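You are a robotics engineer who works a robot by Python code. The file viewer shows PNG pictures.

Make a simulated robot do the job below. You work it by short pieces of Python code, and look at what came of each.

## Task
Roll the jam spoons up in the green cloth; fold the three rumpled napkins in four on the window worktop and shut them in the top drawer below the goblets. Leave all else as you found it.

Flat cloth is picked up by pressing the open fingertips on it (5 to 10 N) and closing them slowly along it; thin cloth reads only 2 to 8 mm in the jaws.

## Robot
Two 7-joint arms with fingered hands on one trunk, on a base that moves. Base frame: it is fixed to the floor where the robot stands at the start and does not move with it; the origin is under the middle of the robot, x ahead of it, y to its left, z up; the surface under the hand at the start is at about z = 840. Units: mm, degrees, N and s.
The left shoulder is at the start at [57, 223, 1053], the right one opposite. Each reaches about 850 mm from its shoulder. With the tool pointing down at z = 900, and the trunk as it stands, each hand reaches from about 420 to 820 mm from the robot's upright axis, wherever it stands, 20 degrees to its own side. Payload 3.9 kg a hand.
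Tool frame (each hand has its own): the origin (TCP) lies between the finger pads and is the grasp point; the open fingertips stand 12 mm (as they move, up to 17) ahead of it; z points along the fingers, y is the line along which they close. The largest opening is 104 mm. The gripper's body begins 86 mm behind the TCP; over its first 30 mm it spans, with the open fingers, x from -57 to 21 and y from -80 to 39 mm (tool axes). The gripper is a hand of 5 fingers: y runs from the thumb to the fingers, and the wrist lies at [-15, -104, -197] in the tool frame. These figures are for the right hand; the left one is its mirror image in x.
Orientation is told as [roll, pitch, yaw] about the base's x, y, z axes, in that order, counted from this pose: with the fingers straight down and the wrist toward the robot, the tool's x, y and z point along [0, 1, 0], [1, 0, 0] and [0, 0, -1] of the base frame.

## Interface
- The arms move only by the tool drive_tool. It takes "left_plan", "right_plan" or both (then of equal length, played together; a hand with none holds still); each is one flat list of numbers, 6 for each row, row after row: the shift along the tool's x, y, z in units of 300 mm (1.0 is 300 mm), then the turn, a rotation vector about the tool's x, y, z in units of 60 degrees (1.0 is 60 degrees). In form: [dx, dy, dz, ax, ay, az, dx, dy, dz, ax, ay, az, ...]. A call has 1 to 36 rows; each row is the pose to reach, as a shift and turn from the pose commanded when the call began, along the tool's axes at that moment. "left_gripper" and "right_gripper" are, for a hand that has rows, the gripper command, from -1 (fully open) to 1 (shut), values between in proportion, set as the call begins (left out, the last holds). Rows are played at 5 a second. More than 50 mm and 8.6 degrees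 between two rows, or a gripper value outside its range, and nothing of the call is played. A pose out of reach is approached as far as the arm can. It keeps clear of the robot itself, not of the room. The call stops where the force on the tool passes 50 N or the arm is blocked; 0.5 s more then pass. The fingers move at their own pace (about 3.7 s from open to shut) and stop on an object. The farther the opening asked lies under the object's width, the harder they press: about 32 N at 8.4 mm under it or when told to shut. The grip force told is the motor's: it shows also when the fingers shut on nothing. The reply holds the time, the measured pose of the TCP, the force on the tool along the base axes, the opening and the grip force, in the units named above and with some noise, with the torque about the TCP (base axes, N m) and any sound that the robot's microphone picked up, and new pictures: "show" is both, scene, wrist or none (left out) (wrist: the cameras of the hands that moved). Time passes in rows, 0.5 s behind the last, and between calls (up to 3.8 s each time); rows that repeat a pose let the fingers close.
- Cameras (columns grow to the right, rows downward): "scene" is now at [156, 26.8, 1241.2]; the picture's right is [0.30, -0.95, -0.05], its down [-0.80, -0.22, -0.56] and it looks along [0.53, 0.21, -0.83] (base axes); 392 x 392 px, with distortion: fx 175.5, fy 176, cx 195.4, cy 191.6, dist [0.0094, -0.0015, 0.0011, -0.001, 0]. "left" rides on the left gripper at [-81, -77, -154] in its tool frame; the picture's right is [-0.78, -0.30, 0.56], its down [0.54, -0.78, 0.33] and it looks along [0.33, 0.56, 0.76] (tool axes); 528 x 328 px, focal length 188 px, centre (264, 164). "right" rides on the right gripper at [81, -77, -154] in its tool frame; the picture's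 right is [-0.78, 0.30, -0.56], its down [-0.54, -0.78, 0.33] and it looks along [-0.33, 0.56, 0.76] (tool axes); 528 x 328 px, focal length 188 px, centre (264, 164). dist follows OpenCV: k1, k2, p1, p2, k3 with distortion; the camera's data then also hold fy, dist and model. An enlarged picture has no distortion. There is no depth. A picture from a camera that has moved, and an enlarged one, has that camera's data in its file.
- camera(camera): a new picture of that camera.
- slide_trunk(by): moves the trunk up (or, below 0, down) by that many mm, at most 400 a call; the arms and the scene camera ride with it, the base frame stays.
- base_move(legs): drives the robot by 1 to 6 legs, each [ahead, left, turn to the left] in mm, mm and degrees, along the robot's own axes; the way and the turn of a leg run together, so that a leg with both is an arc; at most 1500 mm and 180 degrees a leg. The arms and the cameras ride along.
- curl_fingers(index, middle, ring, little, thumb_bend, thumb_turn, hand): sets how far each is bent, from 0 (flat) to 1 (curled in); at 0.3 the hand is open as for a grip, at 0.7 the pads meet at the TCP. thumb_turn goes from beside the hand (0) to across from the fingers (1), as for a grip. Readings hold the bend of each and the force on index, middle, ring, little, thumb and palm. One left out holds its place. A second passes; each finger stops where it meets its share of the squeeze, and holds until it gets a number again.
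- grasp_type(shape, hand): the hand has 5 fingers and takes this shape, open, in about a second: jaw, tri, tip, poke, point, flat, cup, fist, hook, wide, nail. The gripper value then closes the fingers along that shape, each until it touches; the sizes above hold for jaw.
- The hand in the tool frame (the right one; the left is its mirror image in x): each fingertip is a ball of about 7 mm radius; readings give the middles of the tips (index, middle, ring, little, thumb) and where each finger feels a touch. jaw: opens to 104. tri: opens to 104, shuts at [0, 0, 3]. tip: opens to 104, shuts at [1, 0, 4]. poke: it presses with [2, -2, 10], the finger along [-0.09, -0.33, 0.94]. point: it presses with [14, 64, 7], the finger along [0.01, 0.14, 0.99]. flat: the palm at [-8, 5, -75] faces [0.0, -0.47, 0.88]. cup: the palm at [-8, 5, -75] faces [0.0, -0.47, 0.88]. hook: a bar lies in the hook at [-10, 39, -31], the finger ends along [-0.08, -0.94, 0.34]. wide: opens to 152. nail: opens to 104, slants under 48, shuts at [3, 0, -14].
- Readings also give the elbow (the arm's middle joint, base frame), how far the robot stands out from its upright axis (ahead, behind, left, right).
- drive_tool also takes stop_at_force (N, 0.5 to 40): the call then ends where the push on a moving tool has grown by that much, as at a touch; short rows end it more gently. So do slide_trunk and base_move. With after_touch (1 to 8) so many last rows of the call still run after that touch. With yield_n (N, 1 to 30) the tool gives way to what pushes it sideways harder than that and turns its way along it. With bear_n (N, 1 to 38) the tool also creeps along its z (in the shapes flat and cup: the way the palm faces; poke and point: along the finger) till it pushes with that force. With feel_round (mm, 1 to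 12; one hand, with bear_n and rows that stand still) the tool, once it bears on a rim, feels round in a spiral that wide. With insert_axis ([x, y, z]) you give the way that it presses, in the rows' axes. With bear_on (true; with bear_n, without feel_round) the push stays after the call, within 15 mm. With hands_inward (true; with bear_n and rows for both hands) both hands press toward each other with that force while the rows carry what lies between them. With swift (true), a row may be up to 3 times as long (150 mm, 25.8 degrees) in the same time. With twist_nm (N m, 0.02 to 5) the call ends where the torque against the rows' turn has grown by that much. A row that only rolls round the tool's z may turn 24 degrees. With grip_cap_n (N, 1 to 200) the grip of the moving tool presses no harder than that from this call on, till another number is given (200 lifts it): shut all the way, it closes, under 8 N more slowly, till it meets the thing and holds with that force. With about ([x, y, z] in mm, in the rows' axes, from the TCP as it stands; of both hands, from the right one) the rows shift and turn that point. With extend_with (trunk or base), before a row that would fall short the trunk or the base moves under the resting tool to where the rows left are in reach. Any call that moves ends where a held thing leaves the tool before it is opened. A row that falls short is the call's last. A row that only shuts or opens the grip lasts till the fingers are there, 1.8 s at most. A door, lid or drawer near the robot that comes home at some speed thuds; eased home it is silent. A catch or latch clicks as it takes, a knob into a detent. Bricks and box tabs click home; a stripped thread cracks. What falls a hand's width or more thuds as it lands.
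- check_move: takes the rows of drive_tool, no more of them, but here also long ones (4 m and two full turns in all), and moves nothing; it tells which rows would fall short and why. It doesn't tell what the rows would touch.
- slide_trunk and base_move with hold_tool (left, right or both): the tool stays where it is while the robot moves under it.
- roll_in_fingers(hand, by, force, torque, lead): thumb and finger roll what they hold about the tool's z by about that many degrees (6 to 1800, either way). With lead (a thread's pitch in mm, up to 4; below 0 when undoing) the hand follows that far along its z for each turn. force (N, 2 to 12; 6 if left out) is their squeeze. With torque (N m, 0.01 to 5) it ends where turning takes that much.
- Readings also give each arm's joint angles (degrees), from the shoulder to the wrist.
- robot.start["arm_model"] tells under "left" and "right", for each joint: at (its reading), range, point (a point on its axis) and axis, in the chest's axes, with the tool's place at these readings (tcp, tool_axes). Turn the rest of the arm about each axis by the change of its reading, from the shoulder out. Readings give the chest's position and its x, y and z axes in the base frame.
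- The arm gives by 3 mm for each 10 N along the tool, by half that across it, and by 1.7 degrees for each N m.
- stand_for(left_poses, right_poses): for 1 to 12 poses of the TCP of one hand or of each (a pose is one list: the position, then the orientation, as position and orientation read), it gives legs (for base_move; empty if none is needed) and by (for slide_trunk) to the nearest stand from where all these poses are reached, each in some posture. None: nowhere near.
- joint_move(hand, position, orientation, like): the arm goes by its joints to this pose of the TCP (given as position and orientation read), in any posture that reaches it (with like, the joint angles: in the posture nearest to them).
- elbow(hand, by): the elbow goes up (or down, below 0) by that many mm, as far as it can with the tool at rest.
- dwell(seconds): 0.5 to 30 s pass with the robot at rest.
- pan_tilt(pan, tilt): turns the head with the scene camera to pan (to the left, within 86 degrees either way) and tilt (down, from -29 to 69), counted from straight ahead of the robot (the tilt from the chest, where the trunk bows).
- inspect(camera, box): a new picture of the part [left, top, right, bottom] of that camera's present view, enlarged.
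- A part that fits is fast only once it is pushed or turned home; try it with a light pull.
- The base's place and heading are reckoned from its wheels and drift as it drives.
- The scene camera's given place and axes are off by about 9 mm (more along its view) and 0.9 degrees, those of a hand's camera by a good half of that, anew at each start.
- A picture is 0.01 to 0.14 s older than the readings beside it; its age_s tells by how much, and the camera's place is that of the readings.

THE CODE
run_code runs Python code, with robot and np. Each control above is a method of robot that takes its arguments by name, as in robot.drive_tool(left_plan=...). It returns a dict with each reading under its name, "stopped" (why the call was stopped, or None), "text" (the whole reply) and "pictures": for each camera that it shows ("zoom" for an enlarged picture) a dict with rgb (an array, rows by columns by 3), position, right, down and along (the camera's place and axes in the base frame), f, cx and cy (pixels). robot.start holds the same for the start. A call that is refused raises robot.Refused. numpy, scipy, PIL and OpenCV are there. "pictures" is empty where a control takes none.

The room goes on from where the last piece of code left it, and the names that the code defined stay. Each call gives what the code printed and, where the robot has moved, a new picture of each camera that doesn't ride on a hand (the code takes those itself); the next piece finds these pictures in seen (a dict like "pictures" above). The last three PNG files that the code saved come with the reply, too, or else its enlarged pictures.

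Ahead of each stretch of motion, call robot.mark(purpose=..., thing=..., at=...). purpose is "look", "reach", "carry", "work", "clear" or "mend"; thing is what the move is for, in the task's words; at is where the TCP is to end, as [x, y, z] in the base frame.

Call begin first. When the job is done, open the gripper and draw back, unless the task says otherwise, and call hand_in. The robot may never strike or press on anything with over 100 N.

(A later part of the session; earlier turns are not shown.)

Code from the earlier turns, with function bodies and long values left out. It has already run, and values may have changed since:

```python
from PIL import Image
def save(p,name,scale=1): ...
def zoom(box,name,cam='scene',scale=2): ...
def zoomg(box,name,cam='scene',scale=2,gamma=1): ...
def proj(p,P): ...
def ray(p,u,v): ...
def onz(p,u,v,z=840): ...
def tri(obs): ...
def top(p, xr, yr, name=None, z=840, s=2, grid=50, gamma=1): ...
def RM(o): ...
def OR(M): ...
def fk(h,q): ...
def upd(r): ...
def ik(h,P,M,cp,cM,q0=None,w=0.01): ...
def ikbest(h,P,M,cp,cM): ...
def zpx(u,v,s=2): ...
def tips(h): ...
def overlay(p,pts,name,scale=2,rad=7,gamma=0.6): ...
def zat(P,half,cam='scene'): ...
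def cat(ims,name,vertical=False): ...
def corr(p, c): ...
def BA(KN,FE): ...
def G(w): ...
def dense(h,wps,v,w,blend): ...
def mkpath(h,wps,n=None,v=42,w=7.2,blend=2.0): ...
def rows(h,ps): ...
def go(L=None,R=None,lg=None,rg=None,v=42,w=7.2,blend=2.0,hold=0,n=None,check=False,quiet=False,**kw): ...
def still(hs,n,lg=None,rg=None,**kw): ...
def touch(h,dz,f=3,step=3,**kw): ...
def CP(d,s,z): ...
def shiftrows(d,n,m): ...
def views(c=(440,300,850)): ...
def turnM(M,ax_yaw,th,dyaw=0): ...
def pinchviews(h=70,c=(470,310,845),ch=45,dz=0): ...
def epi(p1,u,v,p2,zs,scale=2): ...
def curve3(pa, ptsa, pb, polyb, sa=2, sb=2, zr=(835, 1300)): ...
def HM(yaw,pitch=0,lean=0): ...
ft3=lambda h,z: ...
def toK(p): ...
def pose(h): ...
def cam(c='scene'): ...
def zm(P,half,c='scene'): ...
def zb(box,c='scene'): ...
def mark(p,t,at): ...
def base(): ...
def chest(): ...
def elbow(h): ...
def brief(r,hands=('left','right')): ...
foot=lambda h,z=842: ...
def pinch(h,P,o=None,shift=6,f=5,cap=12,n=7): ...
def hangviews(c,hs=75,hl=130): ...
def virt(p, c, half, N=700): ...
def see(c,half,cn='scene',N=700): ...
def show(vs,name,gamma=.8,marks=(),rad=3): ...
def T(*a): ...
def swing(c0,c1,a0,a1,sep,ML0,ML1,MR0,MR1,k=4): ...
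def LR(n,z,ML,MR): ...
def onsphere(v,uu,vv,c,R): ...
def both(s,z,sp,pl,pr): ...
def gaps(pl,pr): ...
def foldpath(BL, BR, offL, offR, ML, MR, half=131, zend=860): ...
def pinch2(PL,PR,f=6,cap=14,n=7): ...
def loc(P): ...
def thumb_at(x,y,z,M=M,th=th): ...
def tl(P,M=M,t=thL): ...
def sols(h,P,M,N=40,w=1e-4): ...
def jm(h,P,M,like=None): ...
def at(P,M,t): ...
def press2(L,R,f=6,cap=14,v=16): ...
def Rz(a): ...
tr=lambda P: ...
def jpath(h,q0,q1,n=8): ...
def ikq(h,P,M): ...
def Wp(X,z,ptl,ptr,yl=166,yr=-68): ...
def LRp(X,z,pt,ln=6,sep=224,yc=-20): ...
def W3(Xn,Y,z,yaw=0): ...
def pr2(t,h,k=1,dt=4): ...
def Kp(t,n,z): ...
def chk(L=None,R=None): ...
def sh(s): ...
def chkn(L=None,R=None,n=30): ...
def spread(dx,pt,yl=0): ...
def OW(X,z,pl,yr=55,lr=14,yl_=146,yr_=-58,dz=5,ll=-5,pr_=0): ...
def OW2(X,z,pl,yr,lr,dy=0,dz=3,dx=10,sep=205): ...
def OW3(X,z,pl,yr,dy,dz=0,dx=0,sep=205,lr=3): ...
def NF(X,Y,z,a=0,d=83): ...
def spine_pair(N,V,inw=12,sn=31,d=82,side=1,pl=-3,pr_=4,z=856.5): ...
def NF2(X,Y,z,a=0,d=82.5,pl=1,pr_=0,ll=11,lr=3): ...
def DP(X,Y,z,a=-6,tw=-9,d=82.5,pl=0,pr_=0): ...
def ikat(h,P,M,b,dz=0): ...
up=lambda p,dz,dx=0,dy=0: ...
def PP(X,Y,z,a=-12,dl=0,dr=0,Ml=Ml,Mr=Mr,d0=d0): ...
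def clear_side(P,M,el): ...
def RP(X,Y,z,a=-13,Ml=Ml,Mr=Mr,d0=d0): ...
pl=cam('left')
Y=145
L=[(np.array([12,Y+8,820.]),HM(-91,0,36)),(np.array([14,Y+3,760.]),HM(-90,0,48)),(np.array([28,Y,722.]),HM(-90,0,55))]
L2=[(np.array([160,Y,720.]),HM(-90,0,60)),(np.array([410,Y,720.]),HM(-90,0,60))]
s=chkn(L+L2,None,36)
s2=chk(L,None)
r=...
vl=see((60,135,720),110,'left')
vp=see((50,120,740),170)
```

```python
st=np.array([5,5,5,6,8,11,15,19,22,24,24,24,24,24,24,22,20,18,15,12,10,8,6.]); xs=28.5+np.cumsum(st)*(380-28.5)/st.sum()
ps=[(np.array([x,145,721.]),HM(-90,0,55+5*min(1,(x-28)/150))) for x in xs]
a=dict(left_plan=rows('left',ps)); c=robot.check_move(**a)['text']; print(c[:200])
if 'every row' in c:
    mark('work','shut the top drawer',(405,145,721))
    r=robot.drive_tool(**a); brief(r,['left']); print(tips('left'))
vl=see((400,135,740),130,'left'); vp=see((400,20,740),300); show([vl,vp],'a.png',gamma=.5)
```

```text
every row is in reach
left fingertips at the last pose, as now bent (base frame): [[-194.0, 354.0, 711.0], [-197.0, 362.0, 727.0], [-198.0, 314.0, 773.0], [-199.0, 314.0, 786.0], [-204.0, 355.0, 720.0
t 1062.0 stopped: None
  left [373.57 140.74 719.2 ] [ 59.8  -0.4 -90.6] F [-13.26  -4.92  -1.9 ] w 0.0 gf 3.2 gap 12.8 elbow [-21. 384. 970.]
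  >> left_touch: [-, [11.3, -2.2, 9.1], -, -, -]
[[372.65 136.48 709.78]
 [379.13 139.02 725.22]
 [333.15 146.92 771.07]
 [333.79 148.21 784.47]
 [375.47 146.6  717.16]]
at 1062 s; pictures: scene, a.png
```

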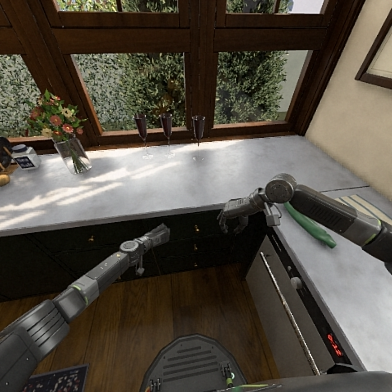

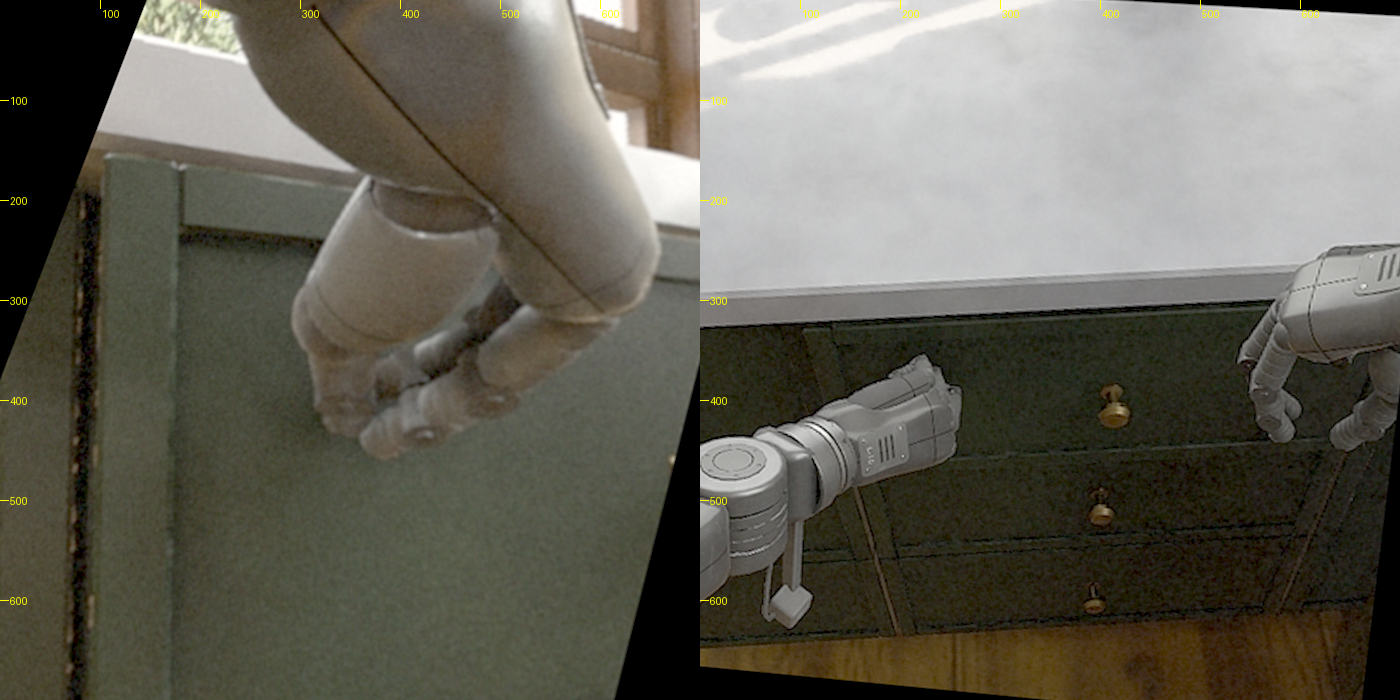

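```python
P,M=pose('left')
ps=[(P+[3.*i,0,0],M) for i in range(1,16)]
a=dict(left_plan=rows('left',ps)); c=robot.check_move(**a)['text']; print(c[:100])
if 'every row' in c:
    r=robot.drive_tool(**a,stop_at_force=9); brief(r,['left']); print(tips('left'))
vl=see((416,175,740),110,'left'); vp=see((400,20,740),300); show([vl,vp],'a.png',gamma=.5)
```

```text
every row is in reach
left fingertips at the last pose, as now bent (base frame): [[-201.0, 398.0, 7
t 1065.2 stopped: stopped in row 13 (left hand): the force on the tool changed by as much as was asked; the commanded pose now lies on the row's line, as far along as the tool got
  left [403.78 137.89 717.7 ] [ 59.9  -0.4 -90.9] F [-7.19 -2.17  2.  ] w 0.0 gf 2.8 gap 12.8 elbow [ -2. 350. 976.]
  >> left_touch: [-, [11.4, -4.6, 7.2], -, -, -]
  >> heard: thud
[[402.86 133.64 708.28]
 [409.43 138.66 725.63]
 [363.3  144.29 769.5 ]
 [363.92 145.58 782.9 ]
 [405.72 143.75 715.66]]
at 1065 s; pictures: scene, a.png
```

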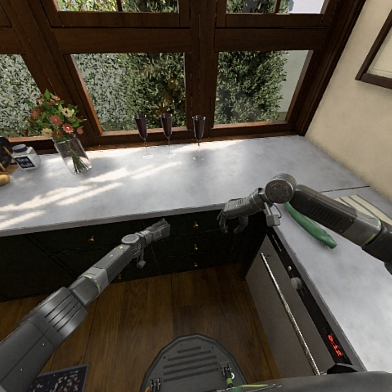

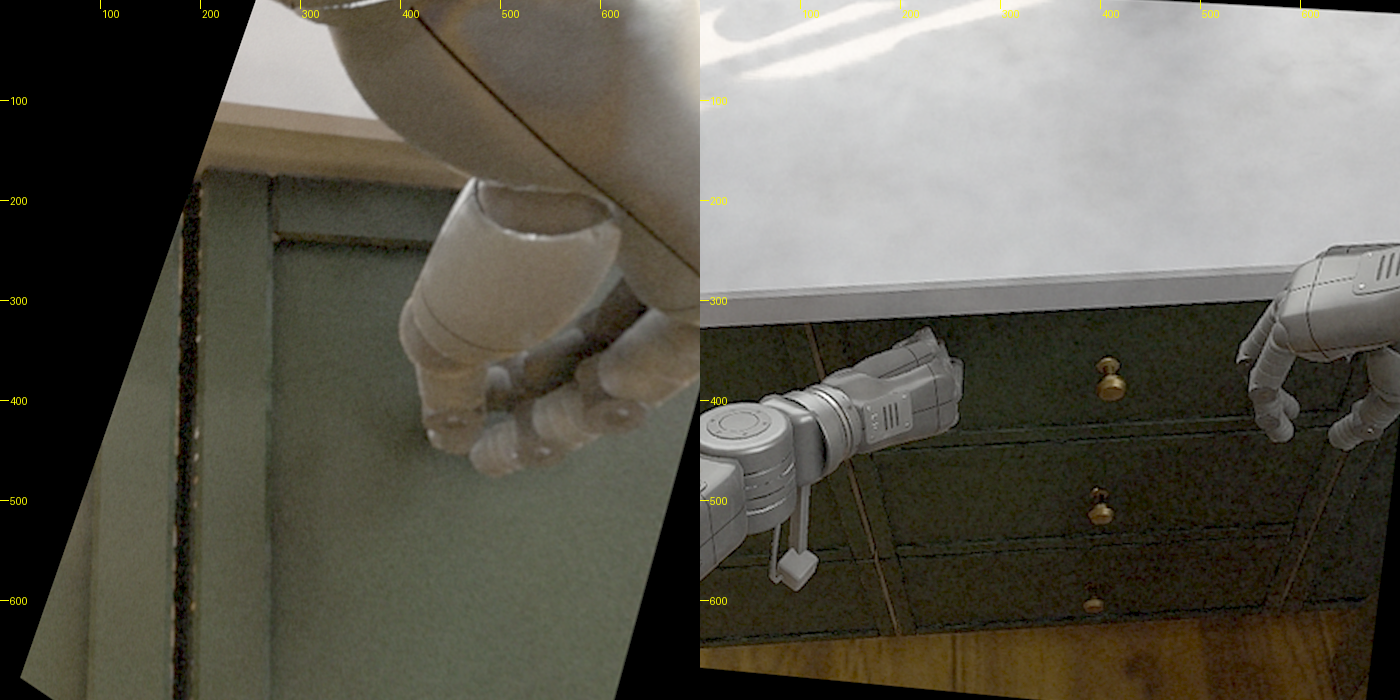

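```python
P,M=pose('left'); Pr,Mr=pose('right')
L=[(P+[-45,0,0],M),(np.array([250,200,790.]),HM(-85,0,42))]
R=[(Pr+[-10,10,10],Mr)]
s=sh(chk(L,R)); print(s)
if s=='OK':
    mark('clear','top drawer',L[-1][0])
    r=go(L=[L[0]],n=3,quiet=True)
    r=go(L=L[1:],R=R,lg=-1,rg=-1,v=18,hold=4)
vd=see((416,40,640),300); vl=see((416,100,700),260,'left'); show([vd,vl],'a.png',gamma=.5)
vg=see((830,60,940),330); vs=see((245,-460,860),190); show([vg,vs],'b.png',gamma=.8)
vr=see((245,-460,860),190,'right'); pr=cam('right'); cat([Image.fromarray(pr['rgb']),Image.fromarray(cam('left')['rgb'])],'c.png')
```

```text
OK
t 1070.3 stopped: None
  left [250.08 200.52 790.  ] [ 42.    0.  -84.9] F [-0.6  -2.03  0.  ] w 104.0 gf 0.2 gap 119.0 elbow [   0.  524. 1106.]
  right [ 174.02 -107.78  939.9 ] [ 3.3  0.1 65.1] F [ 0.27 -0.24  0.1 ] w 97.7 gf 0.0 gap 116.4 elbow [ -74. -412. 1105.]
at 1072 s; pictures: scene, a.png, b.png, c.png
```

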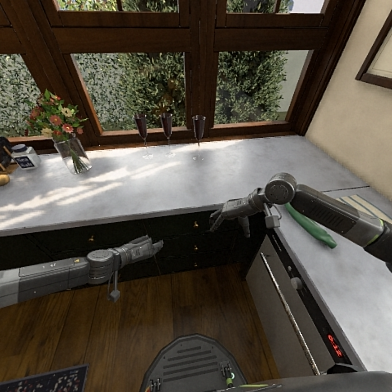

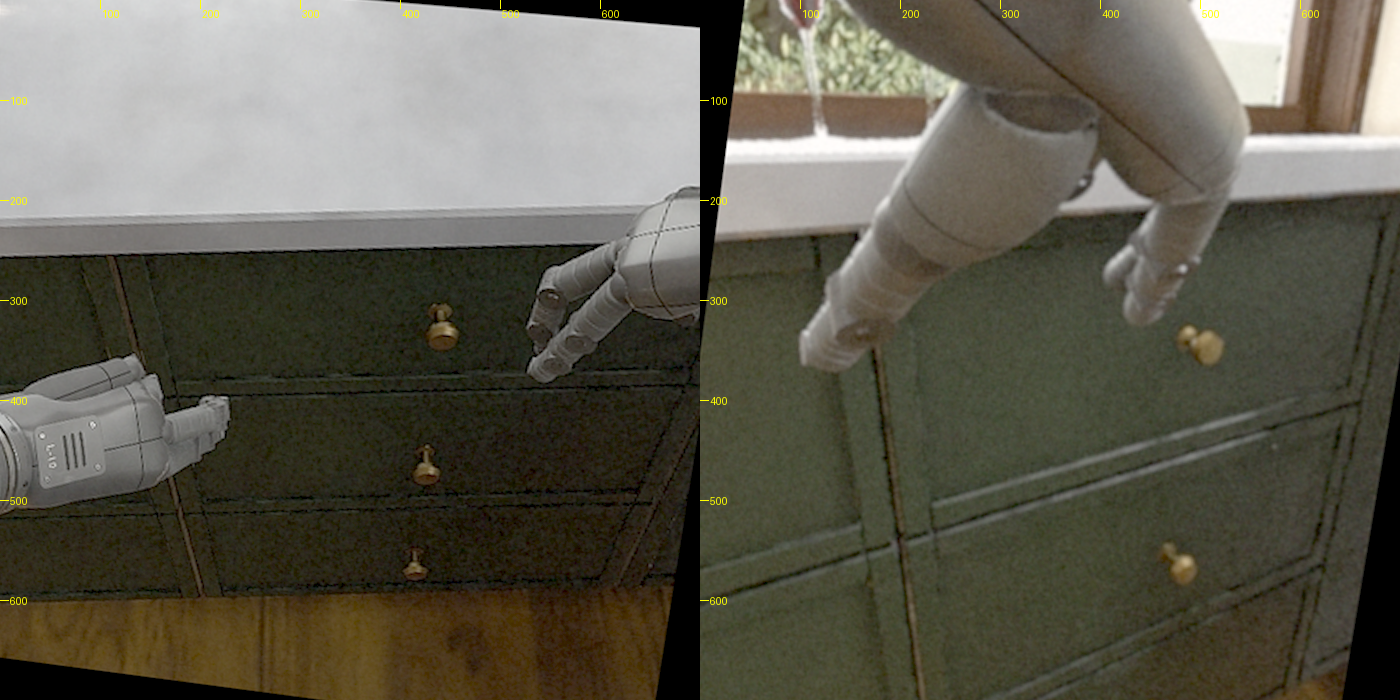

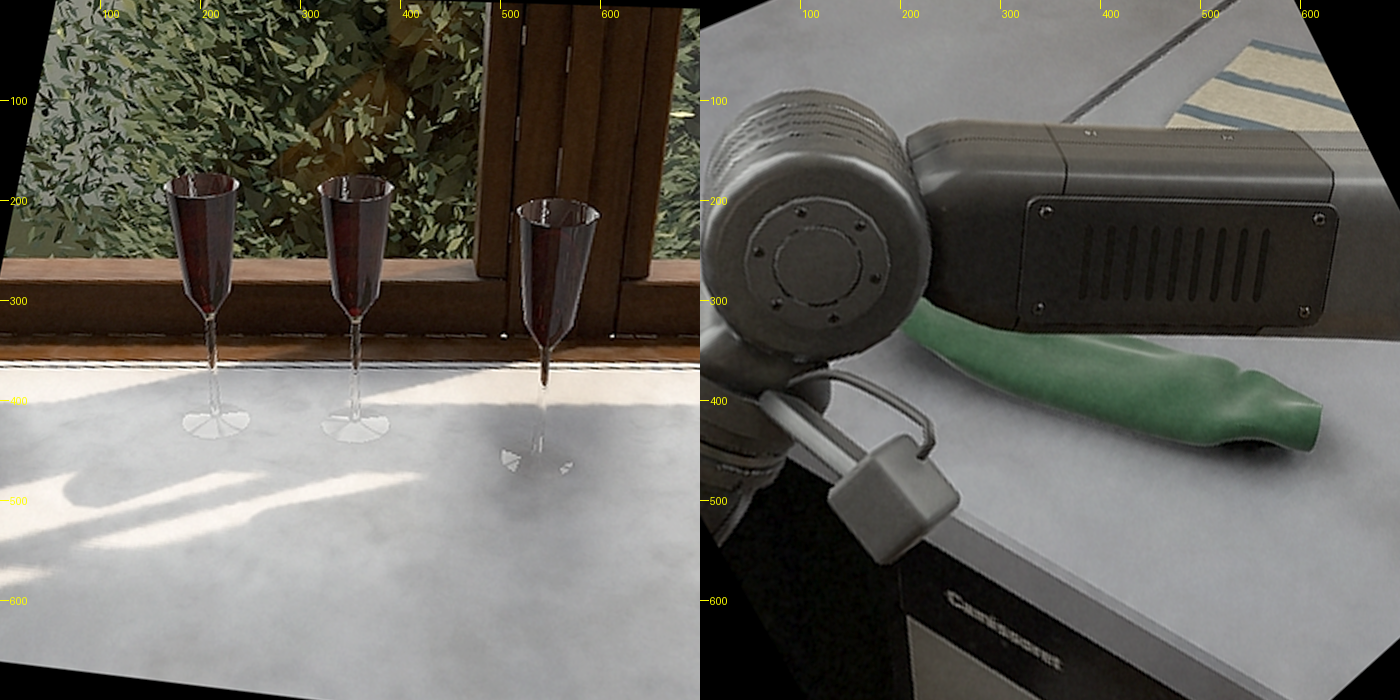

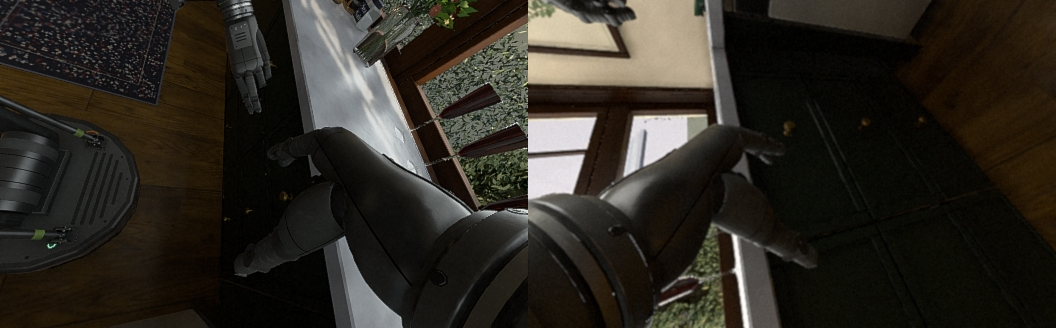

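```python
print('top knob',T((vd,443,338),(vl,509,348)),'second',T((vd,427,474),(vl,483,569)))
for uv in [(216,424),(355,428),(537,461)]: print(onz(vg,*uv,842))
k1=see((400,-36,590),150,'left'); k2=see((400,-36,590),150,'right'); show([k1,k2],'a.png',gamma=.45)
```

```text
top knob (array([393.13, -35.21, 685.5 ]), array([0.3, 0.3])) second (array([394.75, -35.41, 453.13]), array([0., 0.]))
[857.36 193.81 842.  ]
[849.57  54.52 842.  ]
[ 788.92 -118.11  842.  ]
at 1074 s; pictures: a.png
```

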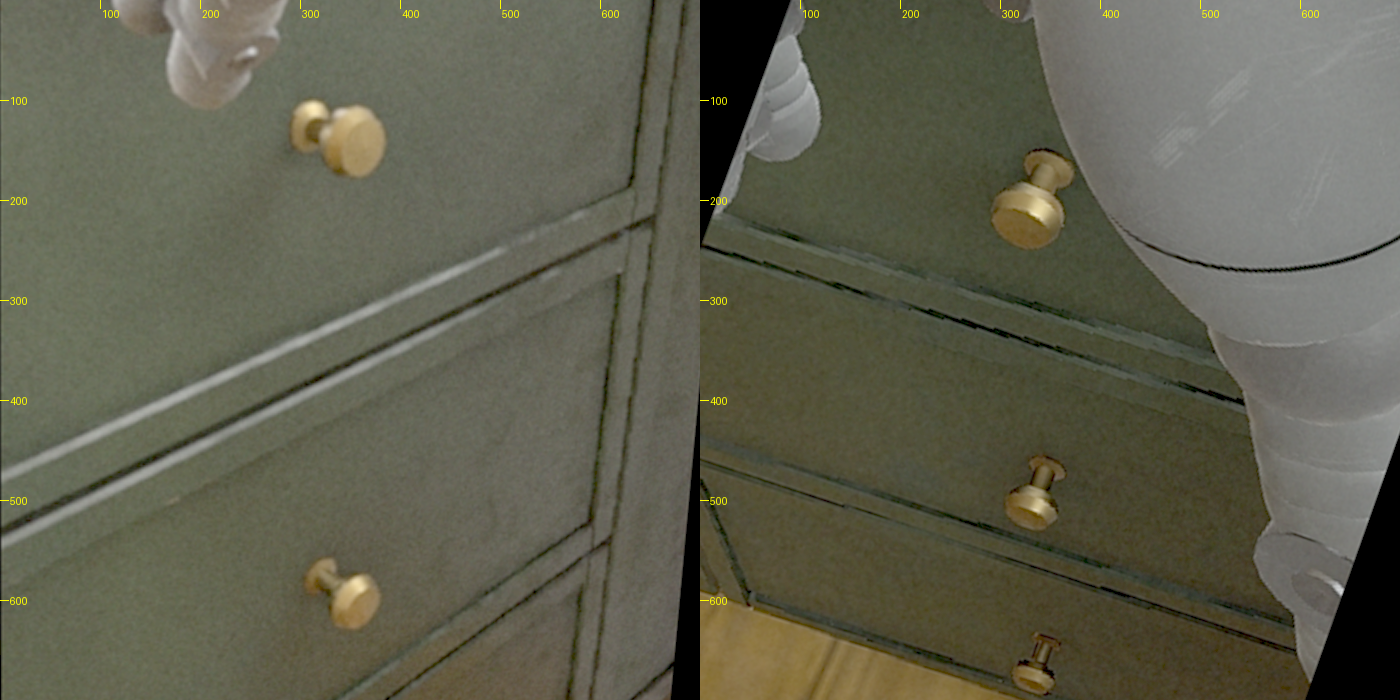

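Request:
hand_in()

```text
Handed in.
```

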